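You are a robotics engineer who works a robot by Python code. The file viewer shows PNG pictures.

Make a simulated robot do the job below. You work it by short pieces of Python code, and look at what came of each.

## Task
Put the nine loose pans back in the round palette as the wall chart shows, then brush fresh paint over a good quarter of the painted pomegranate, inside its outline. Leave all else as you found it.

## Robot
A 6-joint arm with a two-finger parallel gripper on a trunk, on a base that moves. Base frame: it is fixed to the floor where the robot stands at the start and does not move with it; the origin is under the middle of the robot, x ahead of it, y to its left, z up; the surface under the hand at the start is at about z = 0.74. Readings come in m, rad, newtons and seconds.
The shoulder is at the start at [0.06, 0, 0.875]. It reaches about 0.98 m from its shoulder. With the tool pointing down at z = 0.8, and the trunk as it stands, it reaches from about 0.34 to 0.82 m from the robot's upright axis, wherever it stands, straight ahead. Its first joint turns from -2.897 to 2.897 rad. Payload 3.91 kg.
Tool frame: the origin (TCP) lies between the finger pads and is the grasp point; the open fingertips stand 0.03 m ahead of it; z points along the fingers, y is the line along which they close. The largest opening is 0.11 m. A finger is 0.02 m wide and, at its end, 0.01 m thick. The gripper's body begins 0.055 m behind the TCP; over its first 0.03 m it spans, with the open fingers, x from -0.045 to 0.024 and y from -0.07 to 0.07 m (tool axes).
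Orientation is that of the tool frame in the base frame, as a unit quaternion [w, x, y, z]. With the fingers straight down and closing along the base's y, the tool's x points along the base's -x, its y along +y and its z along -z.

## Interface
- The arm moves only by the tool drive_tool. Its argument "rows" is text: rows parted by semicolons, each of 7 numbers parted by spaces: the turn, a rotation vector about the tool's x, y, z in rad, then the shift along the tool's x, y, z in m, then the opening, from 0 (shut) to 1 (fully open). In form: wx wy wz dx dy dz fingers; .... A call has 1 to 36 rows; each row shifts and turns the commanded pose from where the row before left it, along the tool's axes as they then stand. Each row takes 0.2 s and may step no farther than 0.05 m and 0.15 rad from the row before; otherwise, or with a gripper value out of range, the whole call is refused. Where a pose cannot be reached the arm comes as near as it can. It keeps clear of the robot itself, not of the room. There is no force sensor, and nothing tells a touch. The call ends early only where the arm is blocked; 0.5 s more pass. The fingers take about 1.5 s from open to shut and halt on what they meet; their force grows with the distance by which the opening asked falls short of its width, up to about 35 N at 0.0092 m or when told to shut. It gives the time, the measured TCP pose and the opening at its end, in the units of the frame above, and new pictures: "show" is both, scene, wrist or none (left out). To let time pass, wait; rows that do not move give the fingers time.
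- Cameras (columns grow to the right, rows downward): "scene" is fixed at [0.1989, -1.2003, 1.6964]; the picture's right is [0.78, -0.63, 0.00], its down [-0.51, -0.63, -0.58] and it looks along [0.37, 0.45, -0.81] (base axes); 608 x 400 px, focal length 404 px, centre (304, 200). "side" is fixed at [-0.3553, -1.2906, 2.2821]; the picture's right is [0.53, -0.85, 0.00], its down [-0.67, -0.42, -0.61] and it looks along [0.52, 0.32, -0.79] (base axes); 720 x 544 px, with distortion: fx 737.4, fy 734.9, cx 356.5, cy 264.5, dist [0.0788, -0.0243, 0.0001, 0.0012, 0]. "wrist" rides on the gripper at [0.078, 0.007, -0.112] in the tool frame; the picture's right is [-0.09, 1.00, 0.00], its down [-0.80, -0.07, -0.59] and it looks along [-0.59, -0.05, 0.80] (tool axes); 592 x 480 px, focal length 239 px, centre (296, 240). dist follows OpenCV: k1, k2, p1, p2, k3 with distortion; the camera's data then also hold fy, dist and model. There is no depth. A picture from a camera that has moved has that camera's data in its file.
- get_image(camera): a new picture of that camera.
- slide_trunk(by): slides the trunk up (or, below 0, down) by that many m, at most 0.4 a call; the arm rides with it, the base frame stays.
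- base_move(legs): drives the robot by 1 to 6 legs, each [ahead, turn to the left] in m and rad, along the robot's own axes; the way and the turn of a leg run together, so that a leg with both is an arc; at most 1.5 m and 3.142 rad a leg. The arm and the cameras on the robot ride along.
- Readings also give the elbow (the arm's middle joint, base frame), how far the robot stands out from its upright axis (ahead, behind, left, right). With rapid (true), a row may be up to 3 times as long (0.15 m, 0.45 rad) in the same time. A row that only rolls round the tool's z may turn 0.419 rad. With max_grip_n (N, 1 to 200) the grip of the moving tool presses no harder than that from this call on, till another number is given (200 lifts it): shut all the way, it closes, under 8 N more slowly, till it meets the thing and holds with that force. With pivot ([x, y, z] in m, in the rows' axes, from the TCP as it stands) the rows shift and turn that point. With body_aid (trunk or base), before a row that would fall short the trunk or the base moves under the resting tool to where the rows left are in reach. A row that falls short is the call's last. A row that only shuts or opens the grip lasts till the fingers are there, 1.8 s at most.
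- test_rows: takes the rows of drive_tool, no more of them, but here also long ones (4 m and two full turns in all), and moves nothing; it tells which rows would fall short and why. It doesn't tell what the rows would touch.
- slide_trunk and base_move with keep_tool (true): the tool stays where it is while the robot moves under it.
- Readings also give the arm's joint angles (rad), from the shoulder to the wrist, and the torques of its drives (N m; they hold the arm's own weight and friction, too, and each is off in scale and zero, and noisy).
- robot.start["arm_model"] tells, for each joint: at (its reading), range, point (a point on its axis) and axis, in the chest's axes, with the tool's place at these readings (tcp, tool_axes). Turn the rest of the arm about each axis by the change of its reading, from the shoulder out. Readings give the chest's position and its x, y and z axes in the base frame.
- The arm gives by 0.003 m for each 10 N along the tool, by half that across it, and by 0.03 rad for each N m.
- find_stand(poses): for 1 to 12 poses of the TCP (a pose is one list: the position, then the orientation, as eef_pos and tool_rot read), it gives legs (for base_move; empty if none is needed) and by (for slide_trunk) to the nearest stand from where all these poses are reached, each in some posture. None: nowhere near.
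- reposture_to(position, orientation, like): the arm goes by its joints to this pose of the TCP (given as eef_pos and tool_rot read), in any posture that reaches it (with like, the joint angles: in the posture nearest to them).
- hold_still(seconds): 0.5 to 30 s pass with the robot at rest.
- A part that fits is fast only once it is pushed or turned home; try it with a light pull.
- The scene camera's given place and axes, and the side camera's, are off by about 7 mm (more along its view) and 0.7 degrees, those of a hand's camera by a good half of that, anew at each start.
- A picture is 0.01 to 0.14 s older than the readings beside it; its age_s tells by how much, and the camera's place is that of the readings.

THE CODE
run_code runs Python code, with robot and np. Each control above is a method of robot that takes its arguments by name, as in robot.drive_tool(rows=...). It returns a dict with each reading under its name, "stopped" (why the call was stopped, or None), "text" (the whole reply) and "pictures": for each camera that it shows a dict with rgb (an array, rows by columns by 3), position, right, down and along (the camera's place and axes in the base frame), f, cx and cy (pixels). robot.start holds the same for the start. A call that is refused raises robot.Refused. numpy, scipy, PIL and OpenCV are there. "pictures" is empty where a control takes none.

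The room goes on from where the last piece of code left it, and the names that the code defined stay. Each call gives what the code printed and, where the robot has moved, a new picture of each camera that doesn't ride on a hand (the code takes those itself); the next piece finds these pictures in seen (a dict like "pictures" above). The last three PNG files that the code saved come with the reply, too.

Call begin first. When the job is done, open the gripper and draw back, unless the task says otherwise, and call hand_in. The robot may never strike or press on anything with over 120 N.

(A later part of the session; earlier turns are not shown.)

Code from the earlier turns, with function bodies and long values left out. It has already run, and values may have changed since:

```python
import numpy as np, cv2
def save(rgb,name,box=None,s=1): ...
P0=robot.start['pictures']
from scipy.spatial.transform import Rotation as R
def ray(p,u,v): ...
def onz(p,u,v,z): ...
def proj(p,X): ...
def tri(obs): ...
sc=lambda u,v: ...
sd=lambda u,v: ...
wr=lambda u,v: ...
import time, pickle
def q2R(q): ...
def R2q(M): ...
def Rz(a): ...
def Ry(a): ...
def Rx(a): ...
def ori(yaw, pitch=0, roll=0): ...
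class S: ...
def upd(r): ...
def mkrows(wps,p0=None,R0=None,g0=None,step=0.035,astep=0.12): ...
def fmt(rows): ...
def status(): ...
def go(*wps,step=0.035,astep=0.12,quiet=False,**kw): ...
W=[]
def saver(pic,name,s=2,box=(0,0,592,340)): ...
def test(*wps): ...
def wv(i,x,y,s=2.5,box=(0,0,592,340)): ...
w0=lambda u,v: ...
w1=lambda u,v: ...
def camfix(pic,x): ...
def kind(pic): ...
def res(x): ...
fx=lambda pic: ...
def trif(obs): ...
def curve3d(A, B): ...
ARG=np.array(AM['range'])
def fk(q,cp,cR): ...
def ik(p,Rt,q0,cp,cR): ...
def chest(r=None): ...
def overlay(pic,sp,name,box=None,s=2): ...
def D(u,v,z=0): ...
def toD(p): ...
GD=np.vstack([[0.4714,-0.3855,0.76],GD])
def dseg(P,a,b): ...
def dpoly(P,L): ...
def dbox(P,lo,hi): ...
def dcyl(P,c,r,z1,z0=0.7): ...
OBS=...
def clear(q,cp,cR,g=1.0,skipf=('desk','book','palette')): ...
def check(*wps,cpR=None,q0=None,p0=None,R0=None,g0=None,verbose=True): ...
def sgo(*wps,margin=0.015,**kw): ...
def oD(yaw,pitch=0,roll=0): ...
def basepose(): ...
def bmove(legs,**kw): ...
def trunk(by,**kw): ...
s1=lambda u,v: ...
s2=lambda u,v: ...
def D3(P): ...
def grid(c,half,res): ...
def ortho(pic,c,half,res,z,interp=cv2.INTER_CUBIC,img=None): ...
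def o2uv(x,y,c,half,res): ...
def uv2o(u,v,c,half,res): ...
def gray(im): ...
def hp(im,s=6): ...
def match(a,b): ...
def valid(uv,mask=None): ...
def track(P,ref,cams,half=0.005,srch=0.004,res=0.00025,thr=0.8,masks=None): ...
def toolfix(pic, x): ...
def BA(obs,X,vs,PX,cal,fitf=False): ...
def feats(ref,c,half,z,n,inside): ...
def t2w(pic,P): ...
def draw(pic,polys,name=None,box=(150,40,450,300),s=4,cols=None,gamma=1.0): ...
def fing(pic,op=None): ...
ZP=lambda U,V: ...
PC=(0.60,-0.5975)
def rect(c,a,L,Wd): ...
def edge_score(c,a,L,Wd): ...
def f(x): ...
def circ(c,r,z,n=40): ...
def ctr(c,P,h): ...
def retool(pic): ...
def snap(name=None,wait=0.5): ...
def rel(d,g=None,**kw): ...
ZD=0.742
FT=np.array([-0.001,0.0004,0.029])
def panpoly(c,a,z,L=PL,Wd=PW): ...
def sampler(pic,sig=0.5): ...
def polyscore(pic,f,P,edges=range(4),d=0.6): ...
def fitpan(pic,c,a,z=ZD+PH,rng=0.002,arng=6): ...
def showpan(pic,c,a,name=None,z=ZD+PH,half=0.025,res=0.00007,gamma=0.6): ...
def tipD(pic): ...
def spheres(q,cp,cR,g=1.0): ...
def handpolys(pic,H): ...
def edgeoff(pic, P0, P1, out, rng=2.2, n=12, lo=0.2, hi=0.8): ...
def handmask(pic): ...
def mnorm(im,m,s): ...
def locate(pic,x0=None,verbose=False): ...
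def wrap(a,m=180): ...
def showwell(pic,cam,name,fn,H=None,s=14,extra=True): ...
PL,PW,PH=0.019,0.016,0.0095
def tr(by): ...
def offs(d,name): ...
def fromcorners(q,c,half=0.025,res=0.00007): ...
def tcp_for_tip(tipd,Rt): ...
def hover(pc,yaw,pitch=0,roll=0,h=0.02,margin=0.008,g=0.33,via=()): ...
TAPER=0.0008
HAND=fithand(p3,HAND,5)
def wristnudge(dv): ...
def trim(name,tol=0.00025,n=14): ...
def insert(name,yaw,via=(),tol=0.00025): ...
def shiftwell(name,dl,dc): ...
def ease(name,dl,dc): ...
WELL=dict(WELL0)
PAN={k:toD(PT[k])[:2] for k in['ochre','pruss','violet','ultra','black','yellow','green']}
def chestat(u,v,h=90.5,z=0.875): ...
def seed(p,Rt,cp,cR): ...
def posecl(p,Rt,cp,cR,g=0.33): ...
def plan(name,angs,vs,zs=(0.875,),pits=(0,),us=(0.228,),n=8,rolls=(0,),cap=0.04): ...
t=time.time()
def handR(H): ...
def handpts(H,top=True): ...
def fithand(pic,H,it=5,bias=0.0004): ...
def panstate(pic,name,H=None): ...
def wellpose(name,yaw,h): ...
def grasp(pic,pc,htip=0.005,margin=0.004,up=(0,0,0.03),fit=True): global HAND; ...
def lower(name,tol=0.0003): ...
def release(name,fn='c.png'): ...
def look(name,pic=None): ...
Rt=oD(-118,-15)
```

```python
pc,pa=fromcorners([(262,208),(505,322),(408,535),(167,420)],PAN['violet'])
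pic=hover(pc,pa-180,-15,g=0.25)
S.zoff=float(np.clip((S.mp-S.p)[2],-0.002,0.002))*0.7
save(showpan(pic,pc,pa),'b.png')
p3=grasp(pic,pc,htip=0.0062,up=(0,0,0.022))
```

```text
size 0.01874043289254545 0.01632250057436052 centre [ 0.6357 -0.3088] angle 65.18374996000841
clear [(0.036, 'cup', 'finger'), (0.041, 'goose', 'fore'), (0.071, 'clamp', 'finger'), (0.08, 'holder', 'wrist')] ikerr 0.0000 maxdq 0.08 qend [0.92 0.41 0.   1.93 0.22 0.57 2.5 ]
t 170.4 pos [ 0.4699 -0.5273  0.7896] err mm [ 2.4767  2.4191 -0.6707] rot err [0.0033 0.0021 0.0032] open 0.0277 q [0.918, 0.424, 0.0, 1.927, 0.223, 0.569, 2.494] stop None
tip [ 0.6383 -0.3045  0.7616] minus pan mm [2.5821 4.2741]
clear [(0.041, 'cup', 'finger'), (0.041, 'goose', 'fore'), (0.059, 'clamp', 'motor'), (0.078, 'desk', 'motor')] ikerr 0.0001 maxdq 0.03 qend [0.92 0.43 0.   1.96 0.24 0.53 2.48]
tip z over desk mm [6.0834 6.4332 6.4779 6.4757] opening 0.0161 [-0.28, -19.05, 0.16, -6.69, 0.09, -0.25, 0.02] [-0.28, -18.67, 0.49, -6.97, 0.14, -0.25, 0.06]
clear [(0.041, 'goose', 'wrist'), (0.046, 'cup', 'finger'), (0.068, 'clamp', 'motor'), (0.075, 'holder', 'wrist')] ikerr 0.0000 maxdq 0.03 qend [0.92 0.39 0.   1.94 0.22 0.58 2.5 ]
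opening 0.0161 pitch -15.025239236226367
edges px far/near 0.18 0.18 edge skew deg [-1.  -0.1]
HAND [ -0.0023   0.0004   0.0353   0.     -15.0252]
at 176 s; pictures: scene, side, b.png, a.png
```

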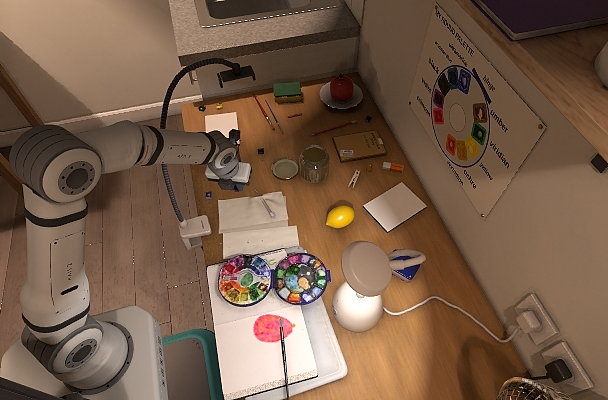

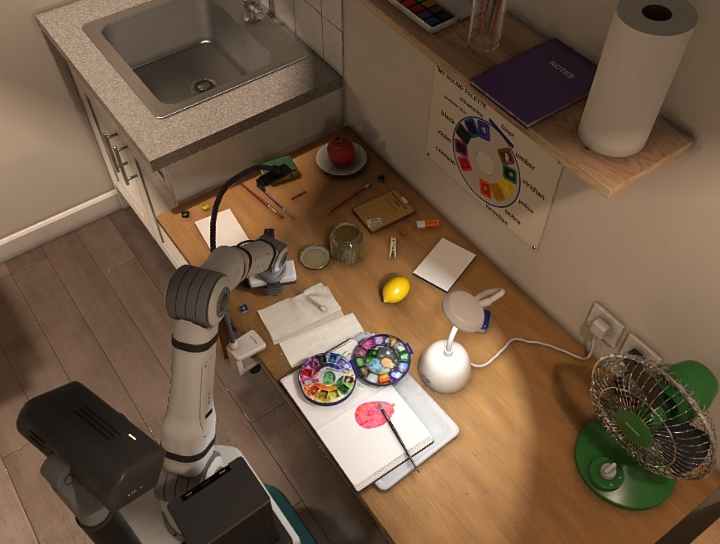

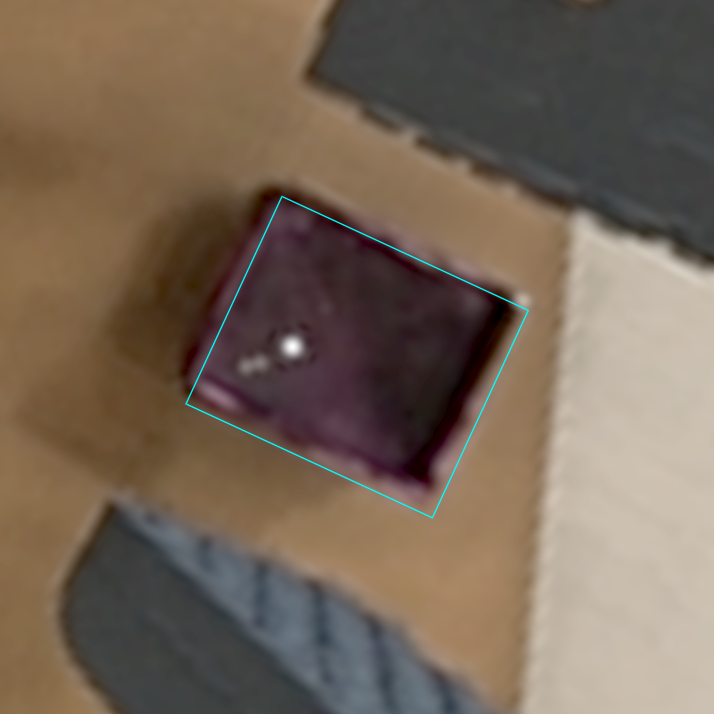

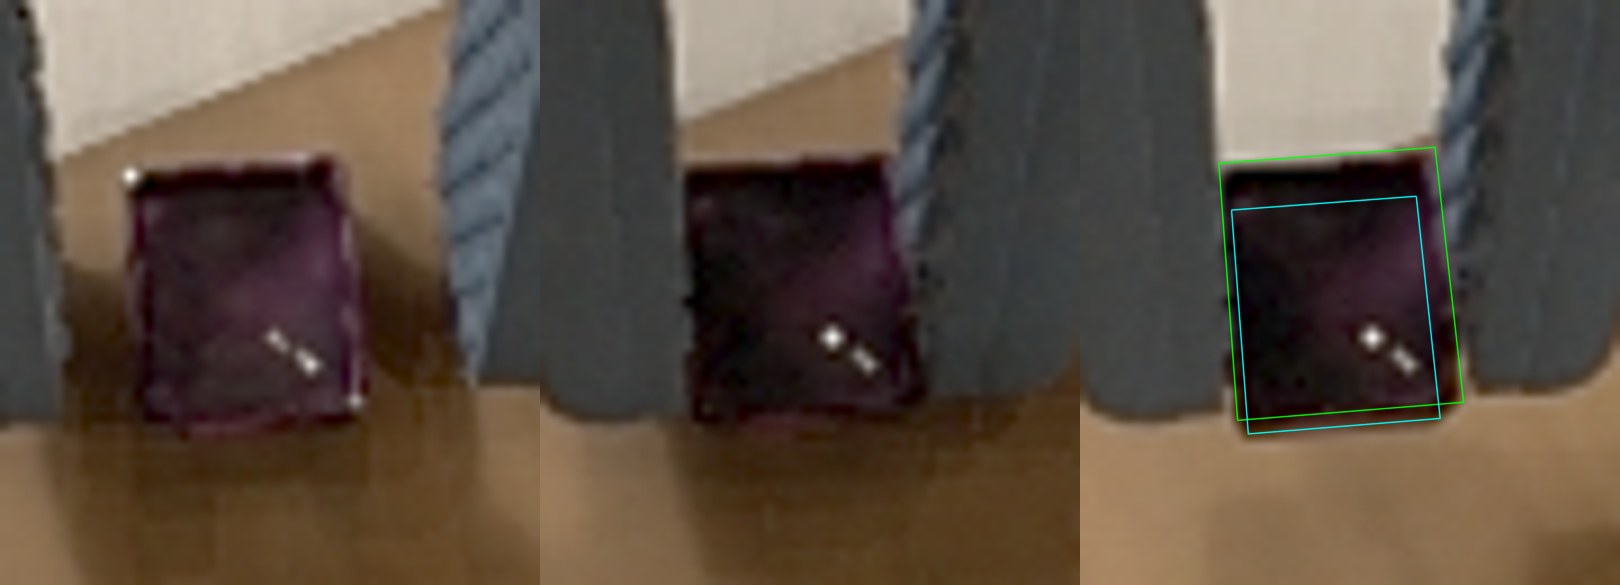

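```python
HAND=fithand(p3,HAND,bias=0.0002)
ok=insert('violet',WELL['violet'][1],via=[(D(0.66,-0.44,0.825),S.R),(D(0.64,-0.56,0.86),oD(-80,-5)),(D(0.63,-0.58,0.86),oD(10,-5))],tol=0.0003)
if ok: release('violet')
```

```text
edges px far/near 0.17 0.18 edge skew deg [-1.  -0.1]
clear [(0.049, 'goose', 'wrist'), (0.064, 'cup', 'finger'), (0.075, 'clamp', 'finger'), (0.077, 'holder', 'wrist')] ikerr 0.0001 maxdq 0.09 qend [ 1.12  0.17  0.    2.21 -0.34  0.85 -1.1 ]
violet long 2.33 cross 3.03 | bottom 9.54 | tip 13.50 | yaw 0.81 tilt -0.0 0.1
violet long 0.40 cross -0.18 | bottom 3.08 | tip 7.05 | yaw 0.05 tilt -0.0 0.2
violet long -0.46 cross 0.31 | bottom 2.85 | tip 6.82 | yaw 0.06 tilt -0.0 0.1
violet long 0.44 cross -0.23 | bottom 2.74 | tip 6.71 | yaw 0.05 tilt -0.0 0.2
violet long -0.07 cross -1.12 | bottom 2.53 | tip 6.49 | yaw 0.05 tilt -0.0 0.1
violet long -0.95 cross -0.63 | bottom 3.40 | tip 7.37 | yaw 0.05 tilt -0.0 0.2
violet long -0.39 cross 0.25 | bottom 3.22 | tip 7.23 | yaw 0.05 tilt -0.5 0.3
violet long -0.39 cross 0.25 | bottom 3.19 | tip 7.20 | yaw 0.05 tilt -0.5 0.3
violet long 0.59 cross -0.27 | bottom 3.06 | tip 7.07 | yaw 0.05 tilt -0.5 0.3
violet long -0.33 cross 0.24 | bottom 2.88 | tip 6.88 | yaw 0.05 tilt -0.5 0.3
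violet long -0.34 cross 0.19 | bottom -1.08 | tip 2.93 | yaw 0.05 tilt -0.5 0.3
   dtorque [-0.17  0.57]
violet long -0.32 cross 0.17 | bottom -3.24 | tip 0.77 | yaw 0.05 tilt -0.5 0.3
   dtorque [0.34 0.28]
in
at 201 s; pictures: scene, side, b.png, c.png
```

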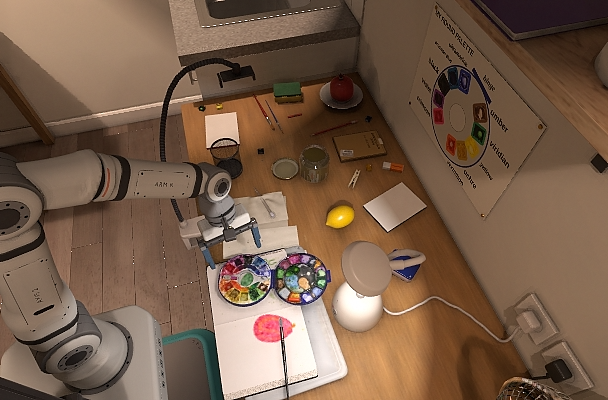

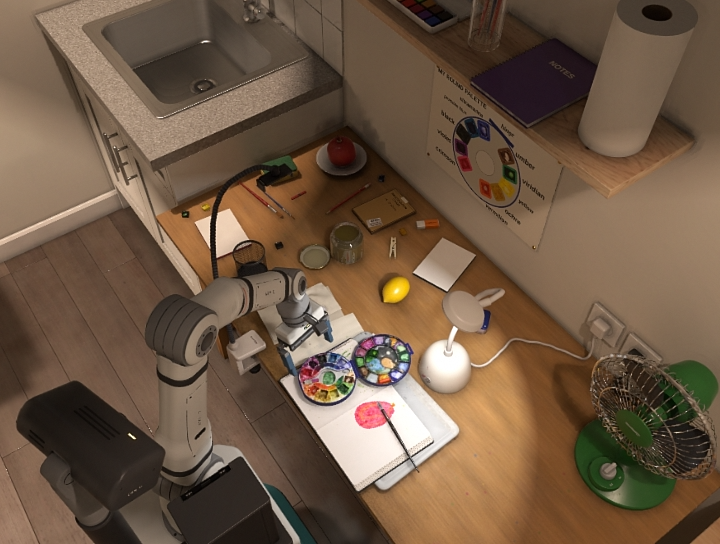

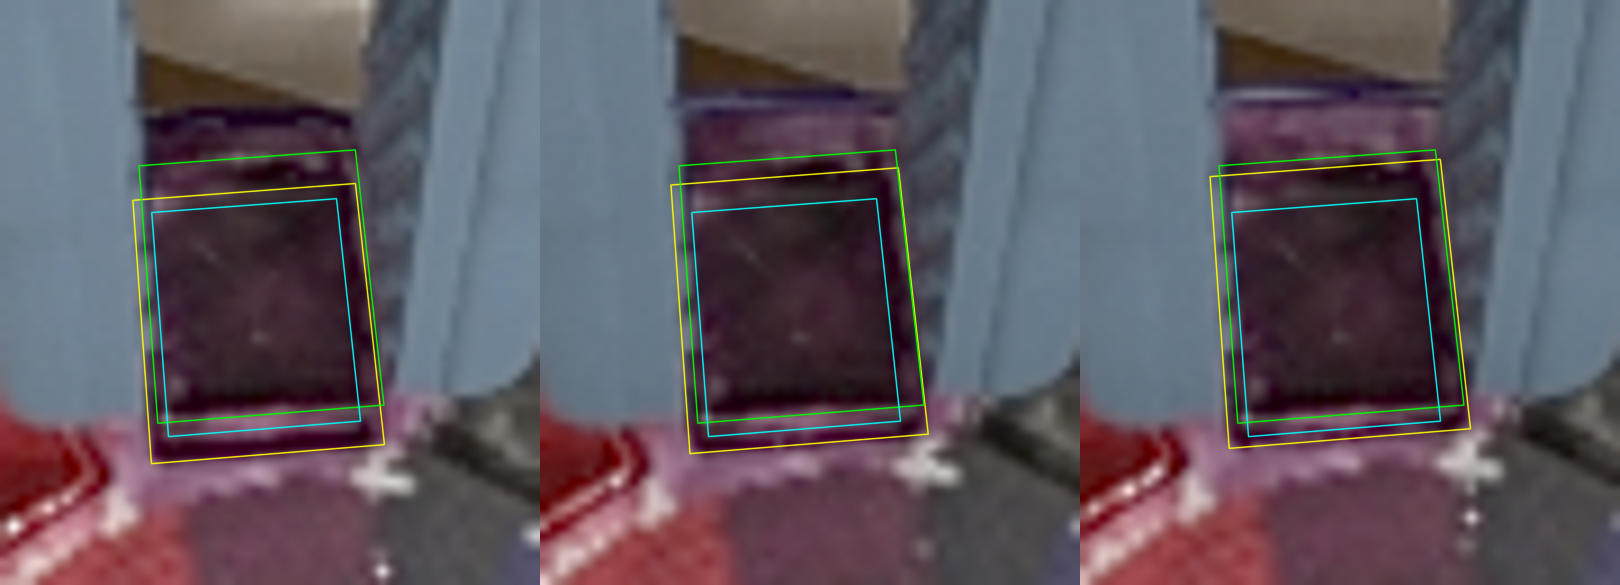

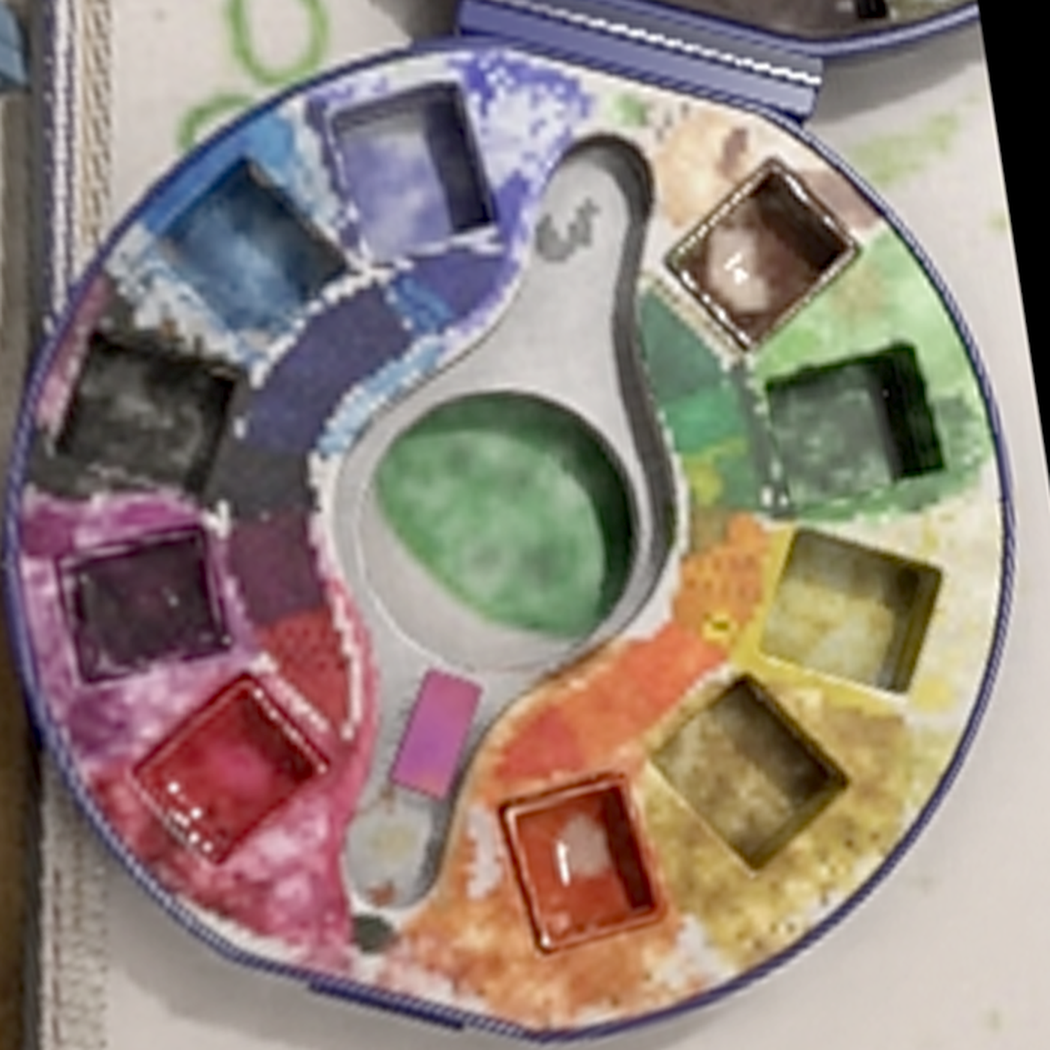

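```python
iv=[i for i,w_ in enumerate(W) if abs(w_['open']-0.0506)<0.02 and np.linalg.norm(toD(w_['tp'])[:2]-[0.635,-0.31])<0.02][0]
o,_=ortho(fx(W[iv]),PAN['ultra'],0.025,0.00007,ZD+PH);save(255*(o/255.)**0.6,'a.png')
draw(fx(W[iv]),[circ((0.6254,-0.213),0.04,0.835),circ((0.6254,-0.213),0.038,0.742)],'b.png',box=(0,0,400,300),s=3)
sgo((D(0.63,-0.58,0.90),oD(30,0),0.3),(D(0.62,-0.58,0.98),oD(-40,0)))
trunk(-0.07)
r=bmove([(-0.18,0)],keep_tool=True)
print(r['text'])
```

```text
clear [(0.098, 'goose', 'wrist'), (0.112, 'palette', 'motor'), (0.121, 'clamp', 'finger'), (0.122, 'book', 'motor')] ikerr 0.0001 maxdq 0.08 qend [1.38 0.01 0.   1.9  0.   1.23 0.91]
t 205.6 pos [ 0.357  -0.7695  0.9801] err mm [1.238 1.37  0.1  ] rot err [ 0.0045 -0.0004 -0.0021] open 0.0336 q [1.375, 0.007, 0.0, 1.904, 0.003, 1.232, 0.908] stop None
chest [-0.0602, -0.7552, 0.8056] stop None tcpD [ 0.6215 -0.5778  0.9096]
base [ 0.2315 -0.9017 90.8248] [-0.1293, -0.9216, 1.201] stop None tcpD [ 0.62   -0.5746  0.9101]
time: 211.2
eef_pos: [0.3578, -0.7659, 0.9101]
tool_rot: [-0.001, 0.517, 0.856, 0.002]
opening: 0.0336
joint angles: [0.988, 0.176, 0.0, 1.707, 0.003, 1.258, 1.295]
joint torques: [0.06, -15.37, -0.2, -8.5, 0.07, 0.04, 0.0]
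elbow: [0.0016, -0.8429, 1.1921]
trunk travel left (down, up): [-0.232, 0.378]
robot x, y, heading: [-0.1293, -0.9216, 1.201]
stands out: [0.401, 0.26, 0.263, 0.448]
chest position: [-0.1253, -0.9225, 0.8052]
chest axes: [[0.3635, 0.9316, -0.0003], [-0.9316, 0.3635, 0.0], [0.0001, 0.0002, 1.0]]
at 211 s; pictures: scene, side, a.png, b.png
```

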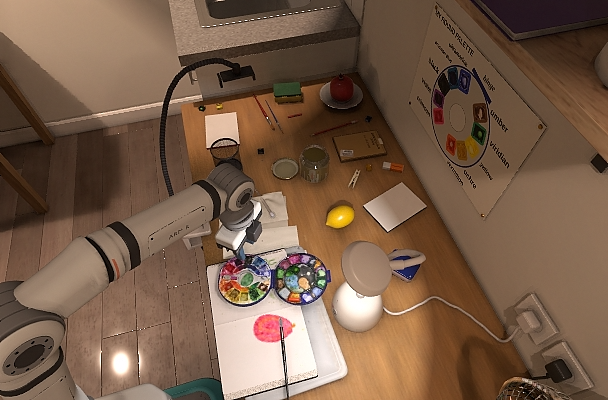

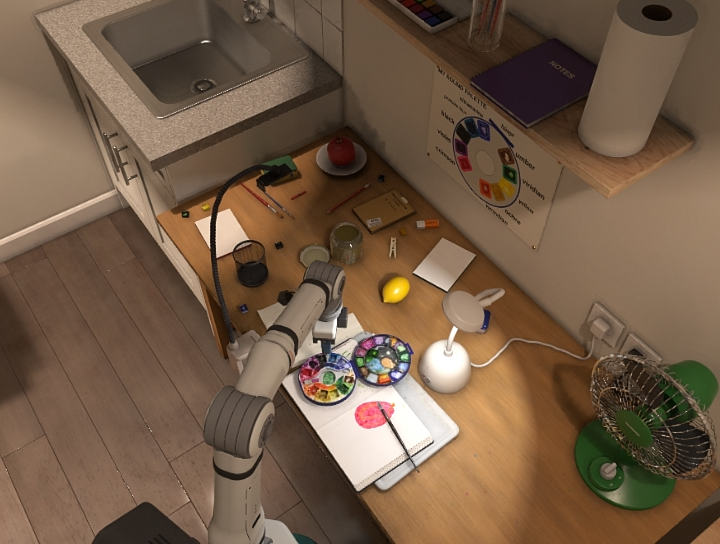

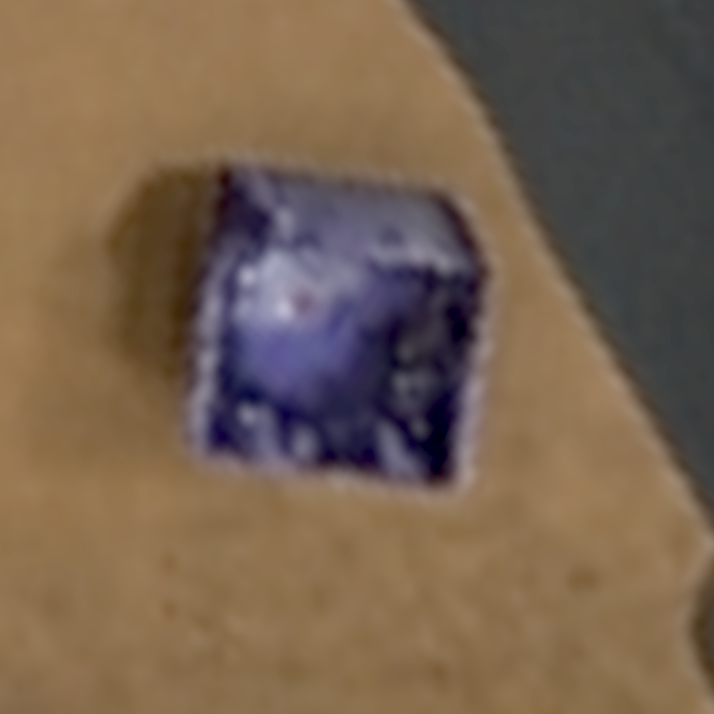

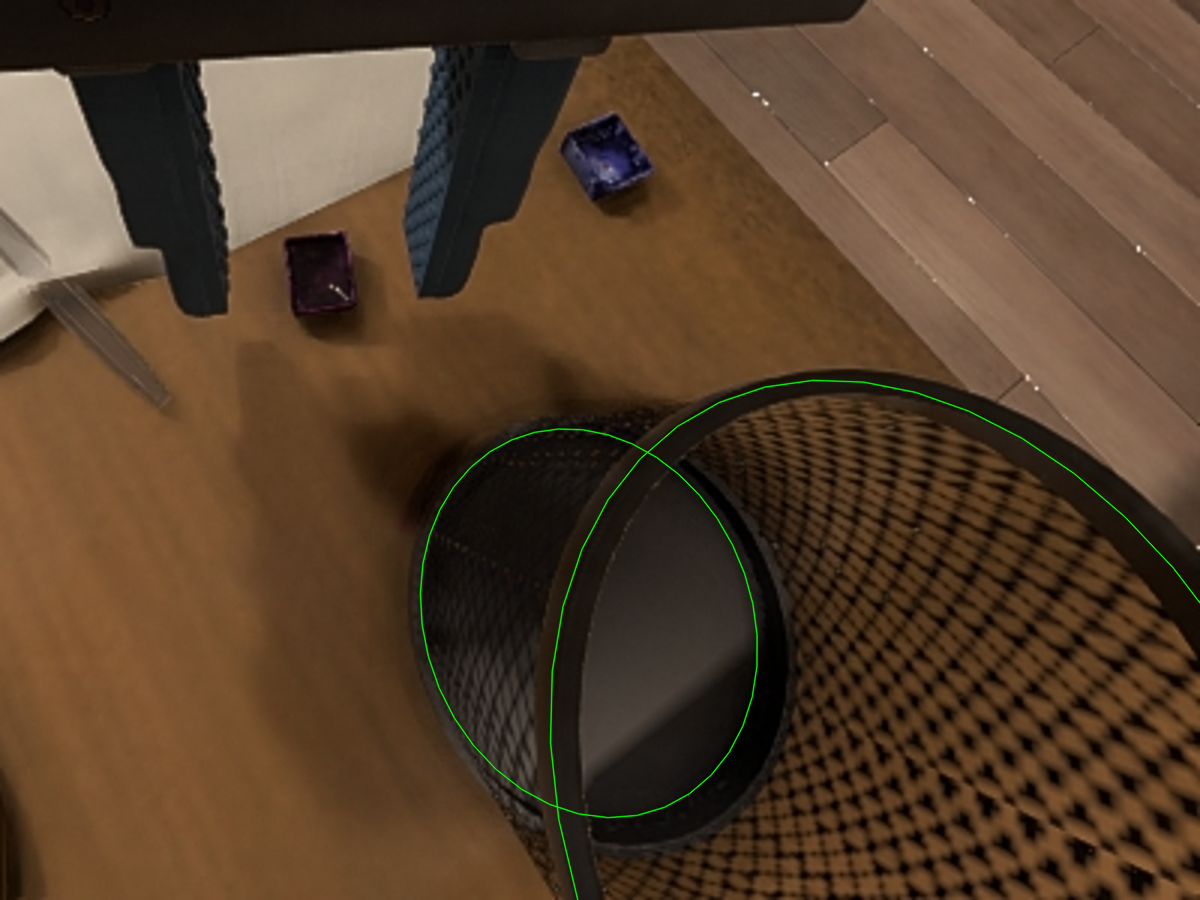

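```python
pc,pa=fromcorners([(220,240),(490,268),(466,495),(193,465)],PAN['ultra'])
for pt,ro in[(-10,-14),(-8,-10),(-5,-10),(-10,-10),(-12,-12),(0,-10),(-5,-7)]:
    Rt=oD(pa-180,pt,ro);print(pt,ro,end=' ')
    check((D(0.64,-0.48,0.84),Rt),(tcp_for_tip((0.60,-0.32,ZD+0.03),Rt),Rt),(tcp_for_tip((*pc,ZD+0.02),Rt),Rt))
```

```text
size 0.01911310872150312 0.01592038394637511 centre [ 0.5511 -0.2944] angle 83.7327815439298
-10 -14 clear [(0.033, 'goose', 'wrist'), (0.036, 'clamp', 'finger'), (0.037, 'cup', 'body'), (0.065, 'holder', 'wrist')] ikerr 0.0000 maxdq 0.07 qend [0.65 0.65 0.   1.34 0.33 1.14 2.5 ]
-8 -10 clear [(0.017, 'goose', 'fore'), (0.035, 'clamp', 'finger'), (0.035, 'cup', 'body'), (0.061, 'holder', 'wrist')] ikerr 0.0000 maxdq 0.08 qend [0.62 0.64 0.   1.34 0.24 1.13 2.55]
-5 -10 clear [(0.012, 'goose', 'fore'), (0.03, 'cup', 'body'), (0.035, 'clamp', 'finger'), (0.057, 'holder', 'wrist')] ikerr 0.0000 maxdq 0.08 qend [0.61 0.67 0.   1.29 0.21 1.2  2.58]
-10 -10 clear [(0.017, 'goose', 'wrist'), (0.035, 'clamp', 'finger'), (0.038, 'cup', 'body'), (0.064, 'holder', 'wrist')] ikerr 0.0000 maxdq 0.08 qend [0.63 0.62 0.   1.37 0.27 1.09 2.53]
-12 -12 clear [(0.024, 'goose', 'wrist'), (0.035, 'clamp', 'finger'), (0.041, 'cup', 'body'), (0.068, 'holder', 'wrist')] ikerr 0.0000 maxdq 0.07 qend [0.65 0.62 0.   1.39 0.32 1.07 2.49]
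0 -10 clear [(0.004, 'goose', 'fore'), (0.022, 'cup', 'body'), (0.035, 'clamp', 'finger'), (0.051, 'holder', 'wrist')] ikerr 0.0000 maxdq 0.09 qend [0.6  0.72 0.   1.2  0.16 1.31 2.62]
-5 -7 clear [(0.003, 'goose', 'fore'), (0.03, 'cup', 'body'), (0.034, 'clamp', 'finger'), (0.058, 'holder', 'wrist')] ikerr 0.0000 maxdq 0.08 qend [0.6  0.65 0.   1.31 0.16 1.16 2.61]
at 211 s; pictures: none, as the robot has not moved
```

```python
Rt=oD(pa-180,-8,-11)
sgo((D(0.64,-0.48,0.84),Rt,0.22),(tcp_for_tip((0.60,-0.32,ZD+0.03),Rt),Rt))
pic=hover(pc,pa-180,-8,-11,h=0.019,g=0.22,margin=0.015)
save(showpan(pic,pc,pa),'a.png');saver(pic,'b.png',2.5)
```

```text
clear [(0.038, 'clamp', 'finger'), (0.056, 'cup', 'finger'), (0.06, 'holder', 'wrist'), (0.065, 'goose', 'wrist')] ikerr 0.0000 maxdq 0.08 qend [0.72 0.66 0.   1.27 0.25 1.2  2.47]
t 214.5 pos [ 0.4362 -0.5299  0.8021] err mm [-2.0528 -2.2923  1.6969] rot err [-0.0026  0.0016  0.0058] open 0.0247 q [0.717, 0.661, 0.0, 1.281, 0.255, 1.204, 2.464] stop None
clear [(0.02, 'goose', 'fore'), (0.034, 'cup', 'body'), (0.04, 'clamp', 'finger'), (0.065, 'holder', 'wrist')] ikerr 0.0000 maxdq 0.03 qend [0.63 0.65 0.   1.33 0.26 1.14 2.54]
t 215.5 pos [ 0.4024 -0.4873  0.7888] err mm [-0.1981 -1.8245 -0.6031] rot err [0.0001 0.0009 0.0056] open 0.0247 q [0.632, 0.646, 0.0, 1.34, 0.26, 1.14, 2.534] stop None
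tip [ 0.5525 -0.2963  0.7606] minus pan mm [ 1.4487 -1.8628]
at 216 s; pictures: scene, side, a.png, b.png
```

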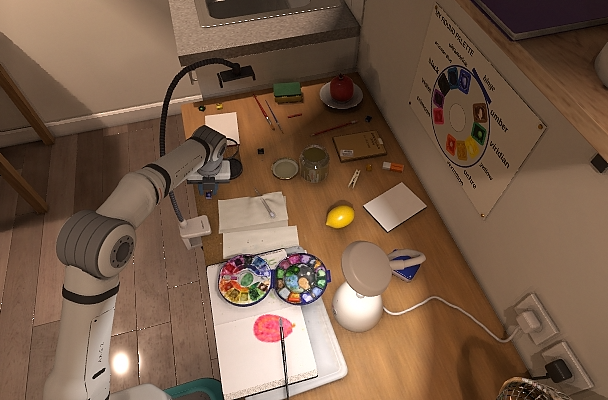

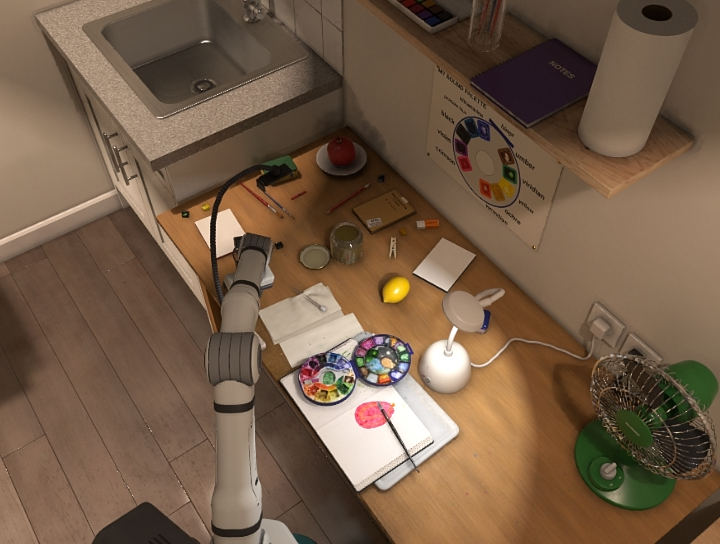

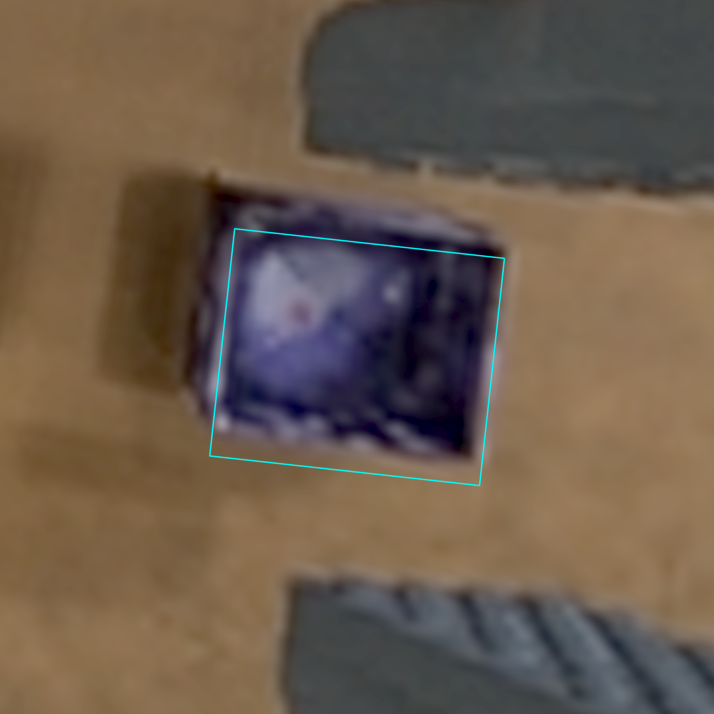

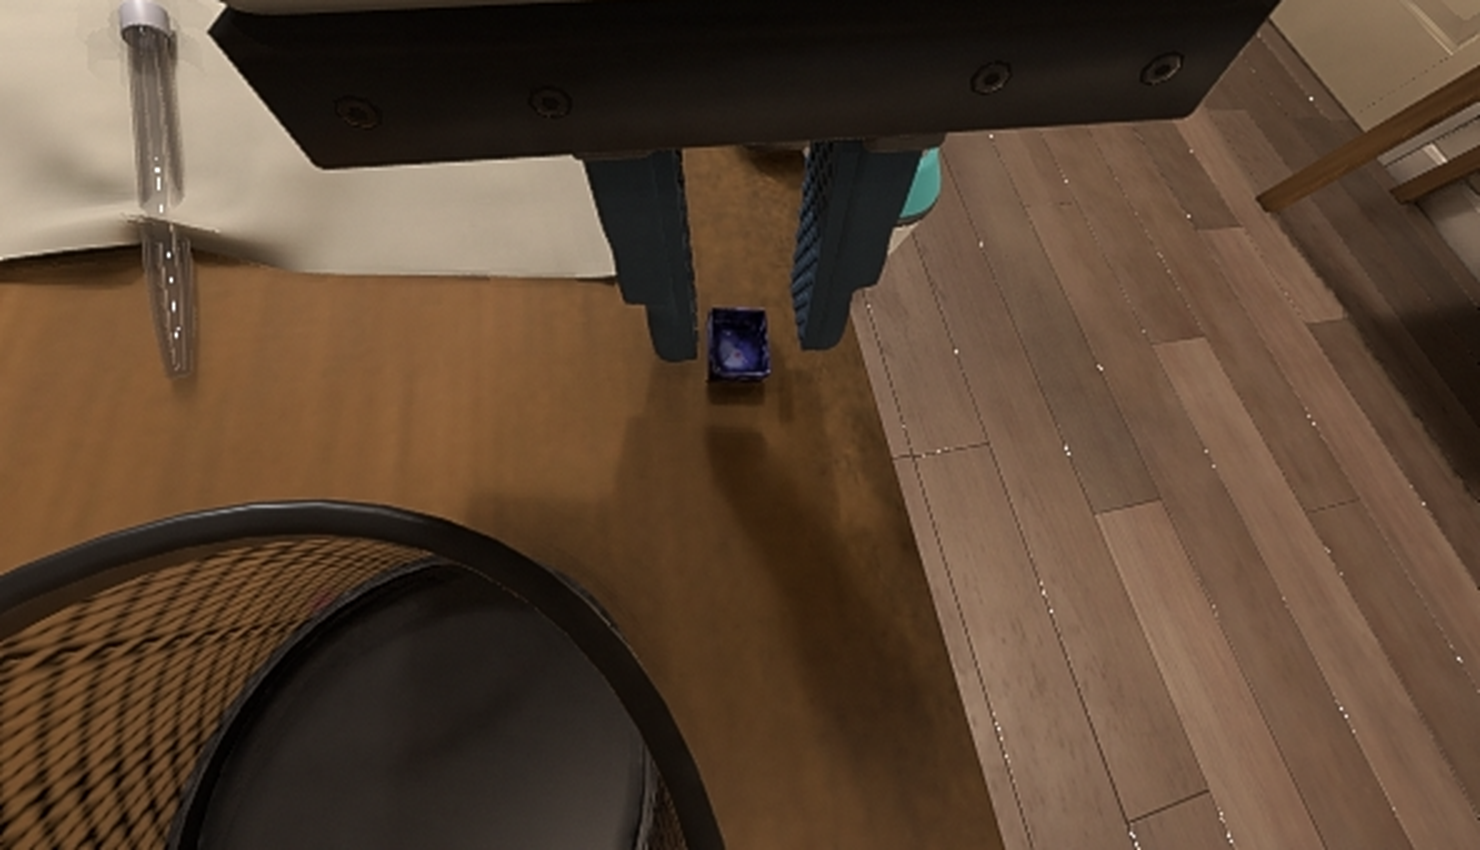

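```python
S.zoff=0
p3=grasp(pic,pc+[0.0012,0.0001],htip=0.0056,up=D(0.012,-0.004,0.016),fit=False,margin=0.012)
```

```text
clear [(0.019, 'goose', 'fore'), (0.031, 'cup', 'body'), (0.047, 'clamp', 'finger'), (0.073, 'desk', 'body')] ikerr 0.0000 maxdq 0.03 qend [0.63 0.66 0.   1.35 0.26 1.12 2.54]
tip z over desk mm [4.6575 6.1004 5.0812 6.1456] opening 0.0163 [-0.09, -24.41, 0.5, -7.98, 0.19, -0.05, 0.07] [0.19, -23.84, 0.07, -7.49, 0.3, -0.05, 0.06]
clear [(0.025, 'goose', 'fore'), (0.033, 'cup', 'body'), (0.045, 'clamp', 'finger'), (0.075, 'holder', 'wrist')] ikerr 0.0000 maxdq 0.03 qend [0.65 0.66 0.   1.31 0.26 1.16 2.53]
opening 0.0163 pitch -7.893852395581265
HAND [-0.0018  0.0004  0.0346  0.     -7.8939]
at 220 s; pictures: scene, side, a.png
```

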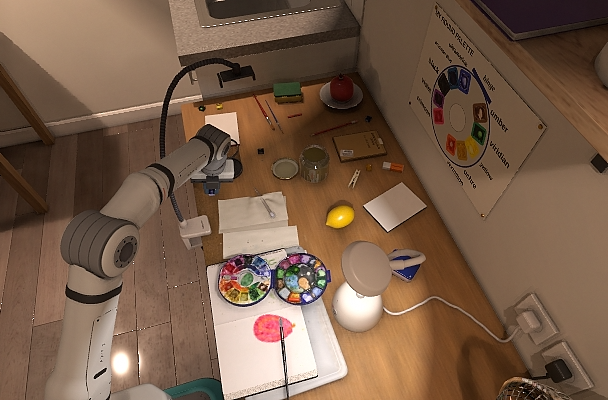

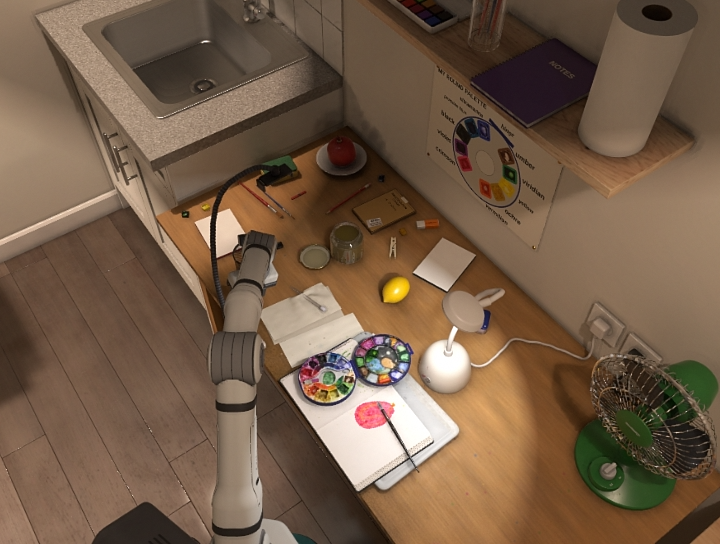

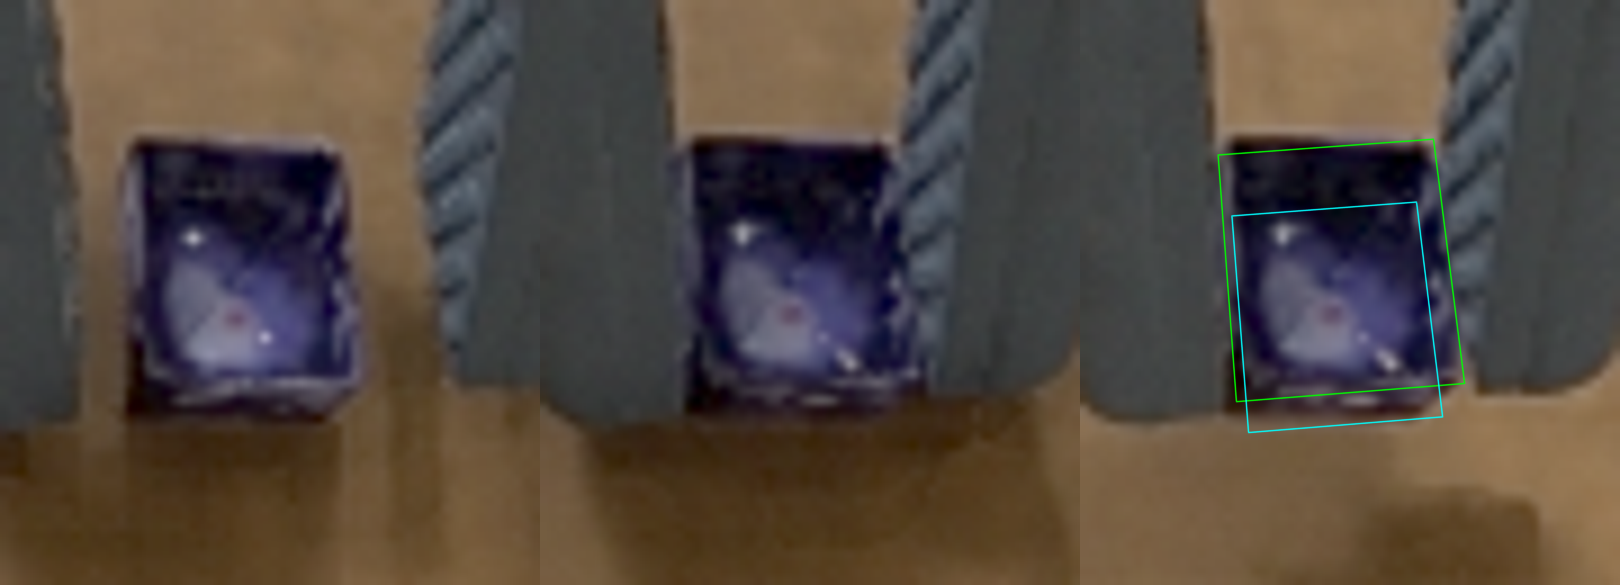

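```python
Rg=S.R.copy();Rt=Rz(96-20)@Rg
sp_=np.array([0.79,-0.425])
sgo((tcp_for_tip((0.61,-0.33,ZD+0.03),Rg),Rg),(D(0.66,-0.46,0.83),Rg),(D(0.74,-0.46,0.84),Rt),(tcp_for_tip((*sp_,ZD+0.02),Rt),Rt),margin=0.012)
pic=snap();tz=np.mean([tipD(pic)[2],(S.mp+S.mR@FT)[2]+0.0009]);print(tipD(pic),tz,S.last['opening'])
sgo((S.p+[0,0,ZD+0.006-tz],S.R),margin=0.01,step=0.007);pic=snap();print(tipD(pic),S.last['joint torques'])
go((S.p,S.R,0.21),quiet=True);upd(robot.hold_still(seconds=0.5))
rel(-S.R[:,2]*0.025,step=0.01)
PAN['ultra']=sp_
sgo((tcp_for_tip((*sp_,ZD+0.03),oD(-20)),oD(-20),0.33),margin=0.012)
pic=snap();look('ultra')
```

```text
clear [(0.027, 'jar', 'body'), (0.044, 'clamp', 'finger'), (0.046, 'goose', 'wrist'), (0.047, 'cup', 'body')] ikerr 0.0002 maxdq 0.33 qend [0.95 1.24 0.   0.2  0.01 1.95 1.01]
t 225.2 pos [ 0.5774 -0.6915  0.7924] err mm [ 0.0656 -1.8721  1.9969] rot err [-0.0013 -0.0026 -0.0031] open 0.0163 q [0.949, 1.196, 0.0, 0.281, 0.01, 1.901, 1.007] stop None
[ 0.7903 -0.4261  0.7618] 0.7622182363872371 0.0163
clear [(0.02, 'jar', 'body'), (0.048, 'lemon', 'motor'), (0.074, 'desk', 'body'), (0.076, 'palette', 'upper')] ikerr 0.0000 maxdq 0.09 qend [0.95 1.17 0.   0.37 0.01 1.84 1.01]
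t 226.6 pos [ 0.5776 -0.6923  0.7781] err mm [ 0.2656 -2.6721  1.9151] rot err [-0.0013 -0.0026 -0.0031] open 0.0163 q [0.951, 1.148, 0.0, 0.414, 0.01, 1.815, 1.005] stop None
[ 0.791  -0.4279  0.7491] [0.18, -29.5, 0.07, -8.38, 0.03, 0.33, 0.03]
clear [(0.034, 'book', 'upper'), (0.036, 'desk', 'upper'), (0.057, 'palette', 'upper'), (0.12, 'clamp', 'elbow')] ikerr 0.5974 maxdq 0.81 qend [0.95 2.06 0.   0.03 0.   2.01 0.97]
Traceback (most recent call last):
  File "code51", line 10, in <module>
    sgo((tcp_for_tip((*sp_,ZD+0.03),oD(-20)),oD(-20),0.33),margin=0.012)
    ~~~^^^^^^^^^^^^^^^^^^^^^^^^^^^^^^^^^^^^^^^^^^^^^^^^^^^^^^^^^^^^^^^^^
  File "code8", line 48, in sgo
    if d<margin or e>0.002 or dq>0.45: raise RuntimeError('unsafe')
                                       ^^^^^^^^^^^^^^^^^^^^^^^^^^^^
RuntimeError: unsafe
at 229 s; pictures: scene, side
```

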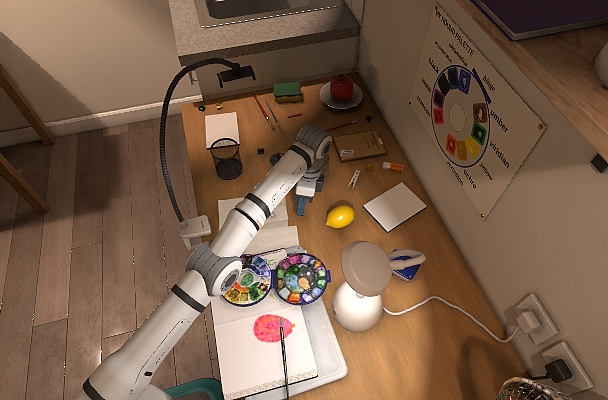

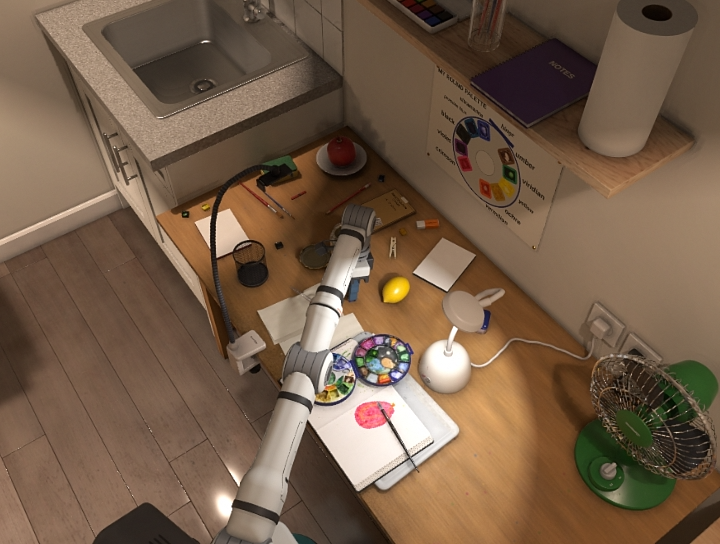

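```python
status();print(S.last['text'])
def ik(p,Rt,q0,cp,cR):
    q=np.array(q0,float);idx=[0,1,3,4,5,6];lo=ARG[:,0].copy();lo[3]=0.2
    if q[3]<0.3: q[1]-=(0.3-q[3])/2;q[5]-=(0.3-q[3])/2;q[3]=0.3
    for it in range(60):
        pts,axs,tp,tR=fk(q,cp,cR)
        e=np.r_[p-tp,R.from_matrix(Rt@tR.T).as_rotvec()*0.3]
        if np.linalg.norm(e)<1e-4: break
        J=np.array([np.r_[np.cross(axs[i],tp-pts[i]),axs[i]*0.3] for i in idx]).T
        dq=np.linalg.solve(J.T@J+(1e-4+0.05*np.linalg.norm(e))*np.eye(6),J.T@e);dq*=min(1,0.3/np.abs(dq).max())
        q[idx]+=dq;q=np.clip(q,lo,ARG[:,1])
    return q,np.linalg.norm(e)
wp=(tcp_for_tip((*sp_,ZD+0.03),oD(-20)),oD(-20),0.33)
check(wp);print(test(wp))
```

```text
t 229.0 pos [ 0.578  -0.6901  0.7873] err mm [ -5.0892  -1.6136 -13.1867] rot err [-0.0013 -0.0026 -0.0031] open 0.0231 q [0.949, 1.251, 0.0, 0.171, 0.012, 1.955, 1.009] stop None
time: 229.0
eef_pos: [0.578, -0.6901, 0.7873]
tool_rot: [-0.098, 0.367, 0.923, -0.064]
opening: 0.0231
joint angles: [0.949, 1.251, 0.0, 0.171, 0.012, 1.955, 1.009]
joint torques: [-0.22, -29.61, -0.36, -8.08, 0.02, 0.12, -0.02]
elbow: [0.2765, -0.7699, 0.8934]
out of reach, approached as far as the arm can: row 2 (row 2: the arm is stretched; short by 0.007 m and 0.0 rad)
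joints allow a turn about the tool's z of: [1.92, -4.014]
trunk travel left (down, up): [-0.232, 0.378]
robot x, y, heading: [-0.1293, -0.9216, 1.201]
stands out: [0.556, 0.26, 0.263, 0.672]
chest position: [-0.1247, -0.9225, 0.8039]
chest axes: [[0.3635, 0.9316, 0.0], [-0.9316, 0.3635, 0.0], [0.0, 0.0, 1.0]]
clear [(0.036, 'jar', 'body'), (0.057, 'lemon', 'finger'), (0.095, 'book', 'body'), (0.097, 'palette', 'body')] ikerr 0.0001 maxdq 0.35 qend [ 0.94  0.85  0.    0.91 -0.    1.38  0.99]
every row is in reach
at 229 s; pictures: scene, side
```

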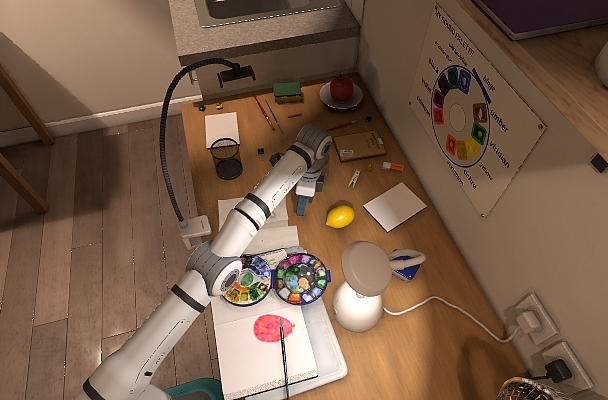

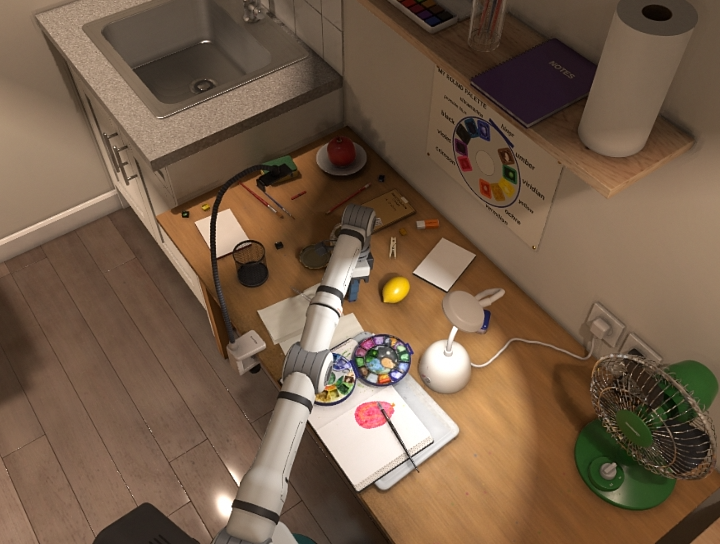

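```python
def go(*wps,step=0.035,astep=0.12,quiet=False,**kw):
    rows,poses=mkrows(wps,step=step,astep=astep)
    for i in range(0,len(rows),36):
        r=robot.drive_tool(rows=fmt(rows[i:i+36]),**kw);upd(r)
        S.p,S.R,S.g=poses[min(i+35,len(rows)-1)]
        if r['stopped'] or 'out of reach' in r['text'] or 'short by' in r['text']:
            print('STOPPED',r['text']);S.p=S.mp.copy();S.R=S.mR.copy();raise RuntimeError('stopped')
    if not quiet: status()
    return r
def resync(): S.p=S.mp.copy();S.R=S.mR.copy()
trunk(0.072)
sgo((D(0.77,-0.45,0.87),oD(-20),0.33));resync()
r=bmove([(0.19,0)],keep_tool=True)
sgo((tcp_for_tip((*sp_,ZD+0.03),oD(-20)),oD(-20),0.33),margin=0.012)
pic=snap();look('ultra')
```

```text
chest [-0.1242, -0.9218, 0.876] stop None tcpD [ 0.7972 -0.4221  0.8586]
clear [(0.071, 'holder', 'wrist'), (0.085, 'lemon', 'finger'), (0.087, 'jar', 'finger'), (0.126, 'goose', 'wrist')] ikerr 0.0000 maxdq 0.56 qend [0.96 0.75 0.   1.11 0.   1.28 0.98]
Traceback (most recent call last):
  File "code53", line 13, in <module>
    sgo((D(0.77,-0.45,0.87),oD(-20),0.33));resync()
    ~~~^^^^^^^^^^^^^^^^^^^^^^^^^^^^^^^^^^^
  File "code8", line 48, in sgo
    if d<margin or e>0.002 or dq>0.45: raise RuntimeError('unsafe')
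                                       ^^^^^^^^^^^^^^^^^^^^^^^^^^^^
RuntimeError: unsafe
at 230 s; pictures: scene, side
```

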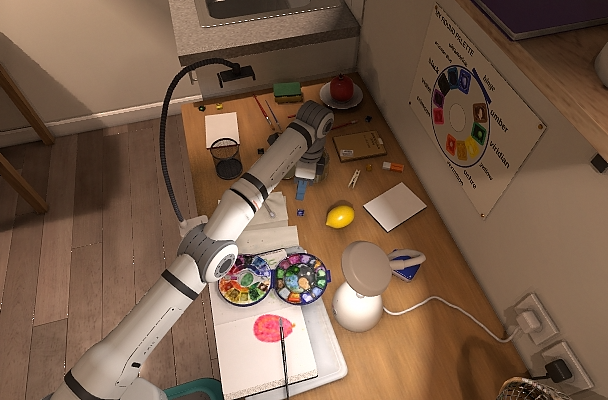

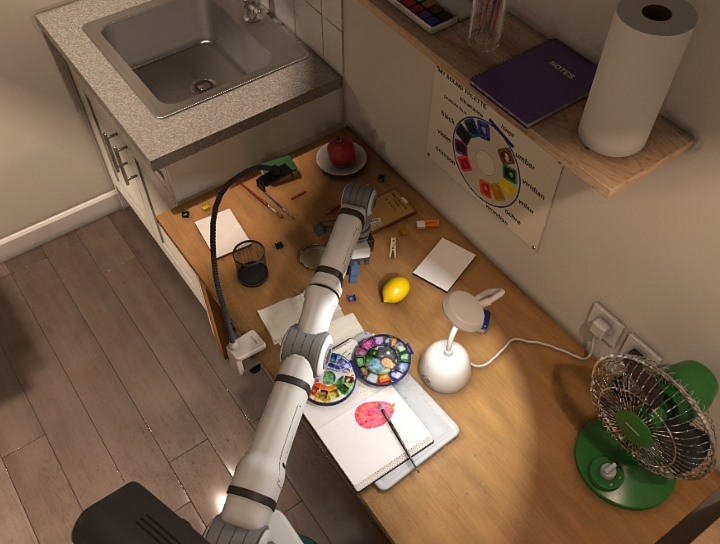

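```python
go((D(0.77,-0.45,0.87),oD(-20),0.33),step=0.01,astep=0.04);resync()
r=bmove([(0.19,0)],keep_tool=True)
sgo((tcp_for_tip((*sp_,ZD+0.03),oD(-20)),oD(-20),0.33),margin=0.012)
pic=snap();look('ultra')
```

```text
t 232.1 pos [ 0.5415 -0.7068  0.8715] err mm [-2.191  0.171  1.5  ] rot err [ 0.003  -0.0033  0.0034] open 0.0359 q [0.956, 0.749, 0.0, 1.119, 0.002, 1.272, 0.974] stop None
base [ 0.2278 -0.7142 90.8248] [-0.0562, -0.7483, 1.198] stop None tcpD [ 0.7685 -0.4524  0.8708]
clear [(0.055, 'jar', 'body'), (0.06, 'lemon', 'finger'), (0.083, 'holder', 'wrist'), (0.095, 'book', 'body')] ikerr 0.0000 maxdq 0.04 qend [ 1.2   0.66  0.    1.48 -0.    1.    0.74]
t 237.6 pos [ 0.5721 -0.6905  0.8011] err mm [1.4729 0.4752 0.1   ] rot err [ 0.0019 -0.0007  0.0034] open 0.0359 q [1.197, 0.656, 0.0, 1.482, 0.002, 1.002, 0.733] stop None
at 238 s; pictures: scene, side, a.png, b.png
```

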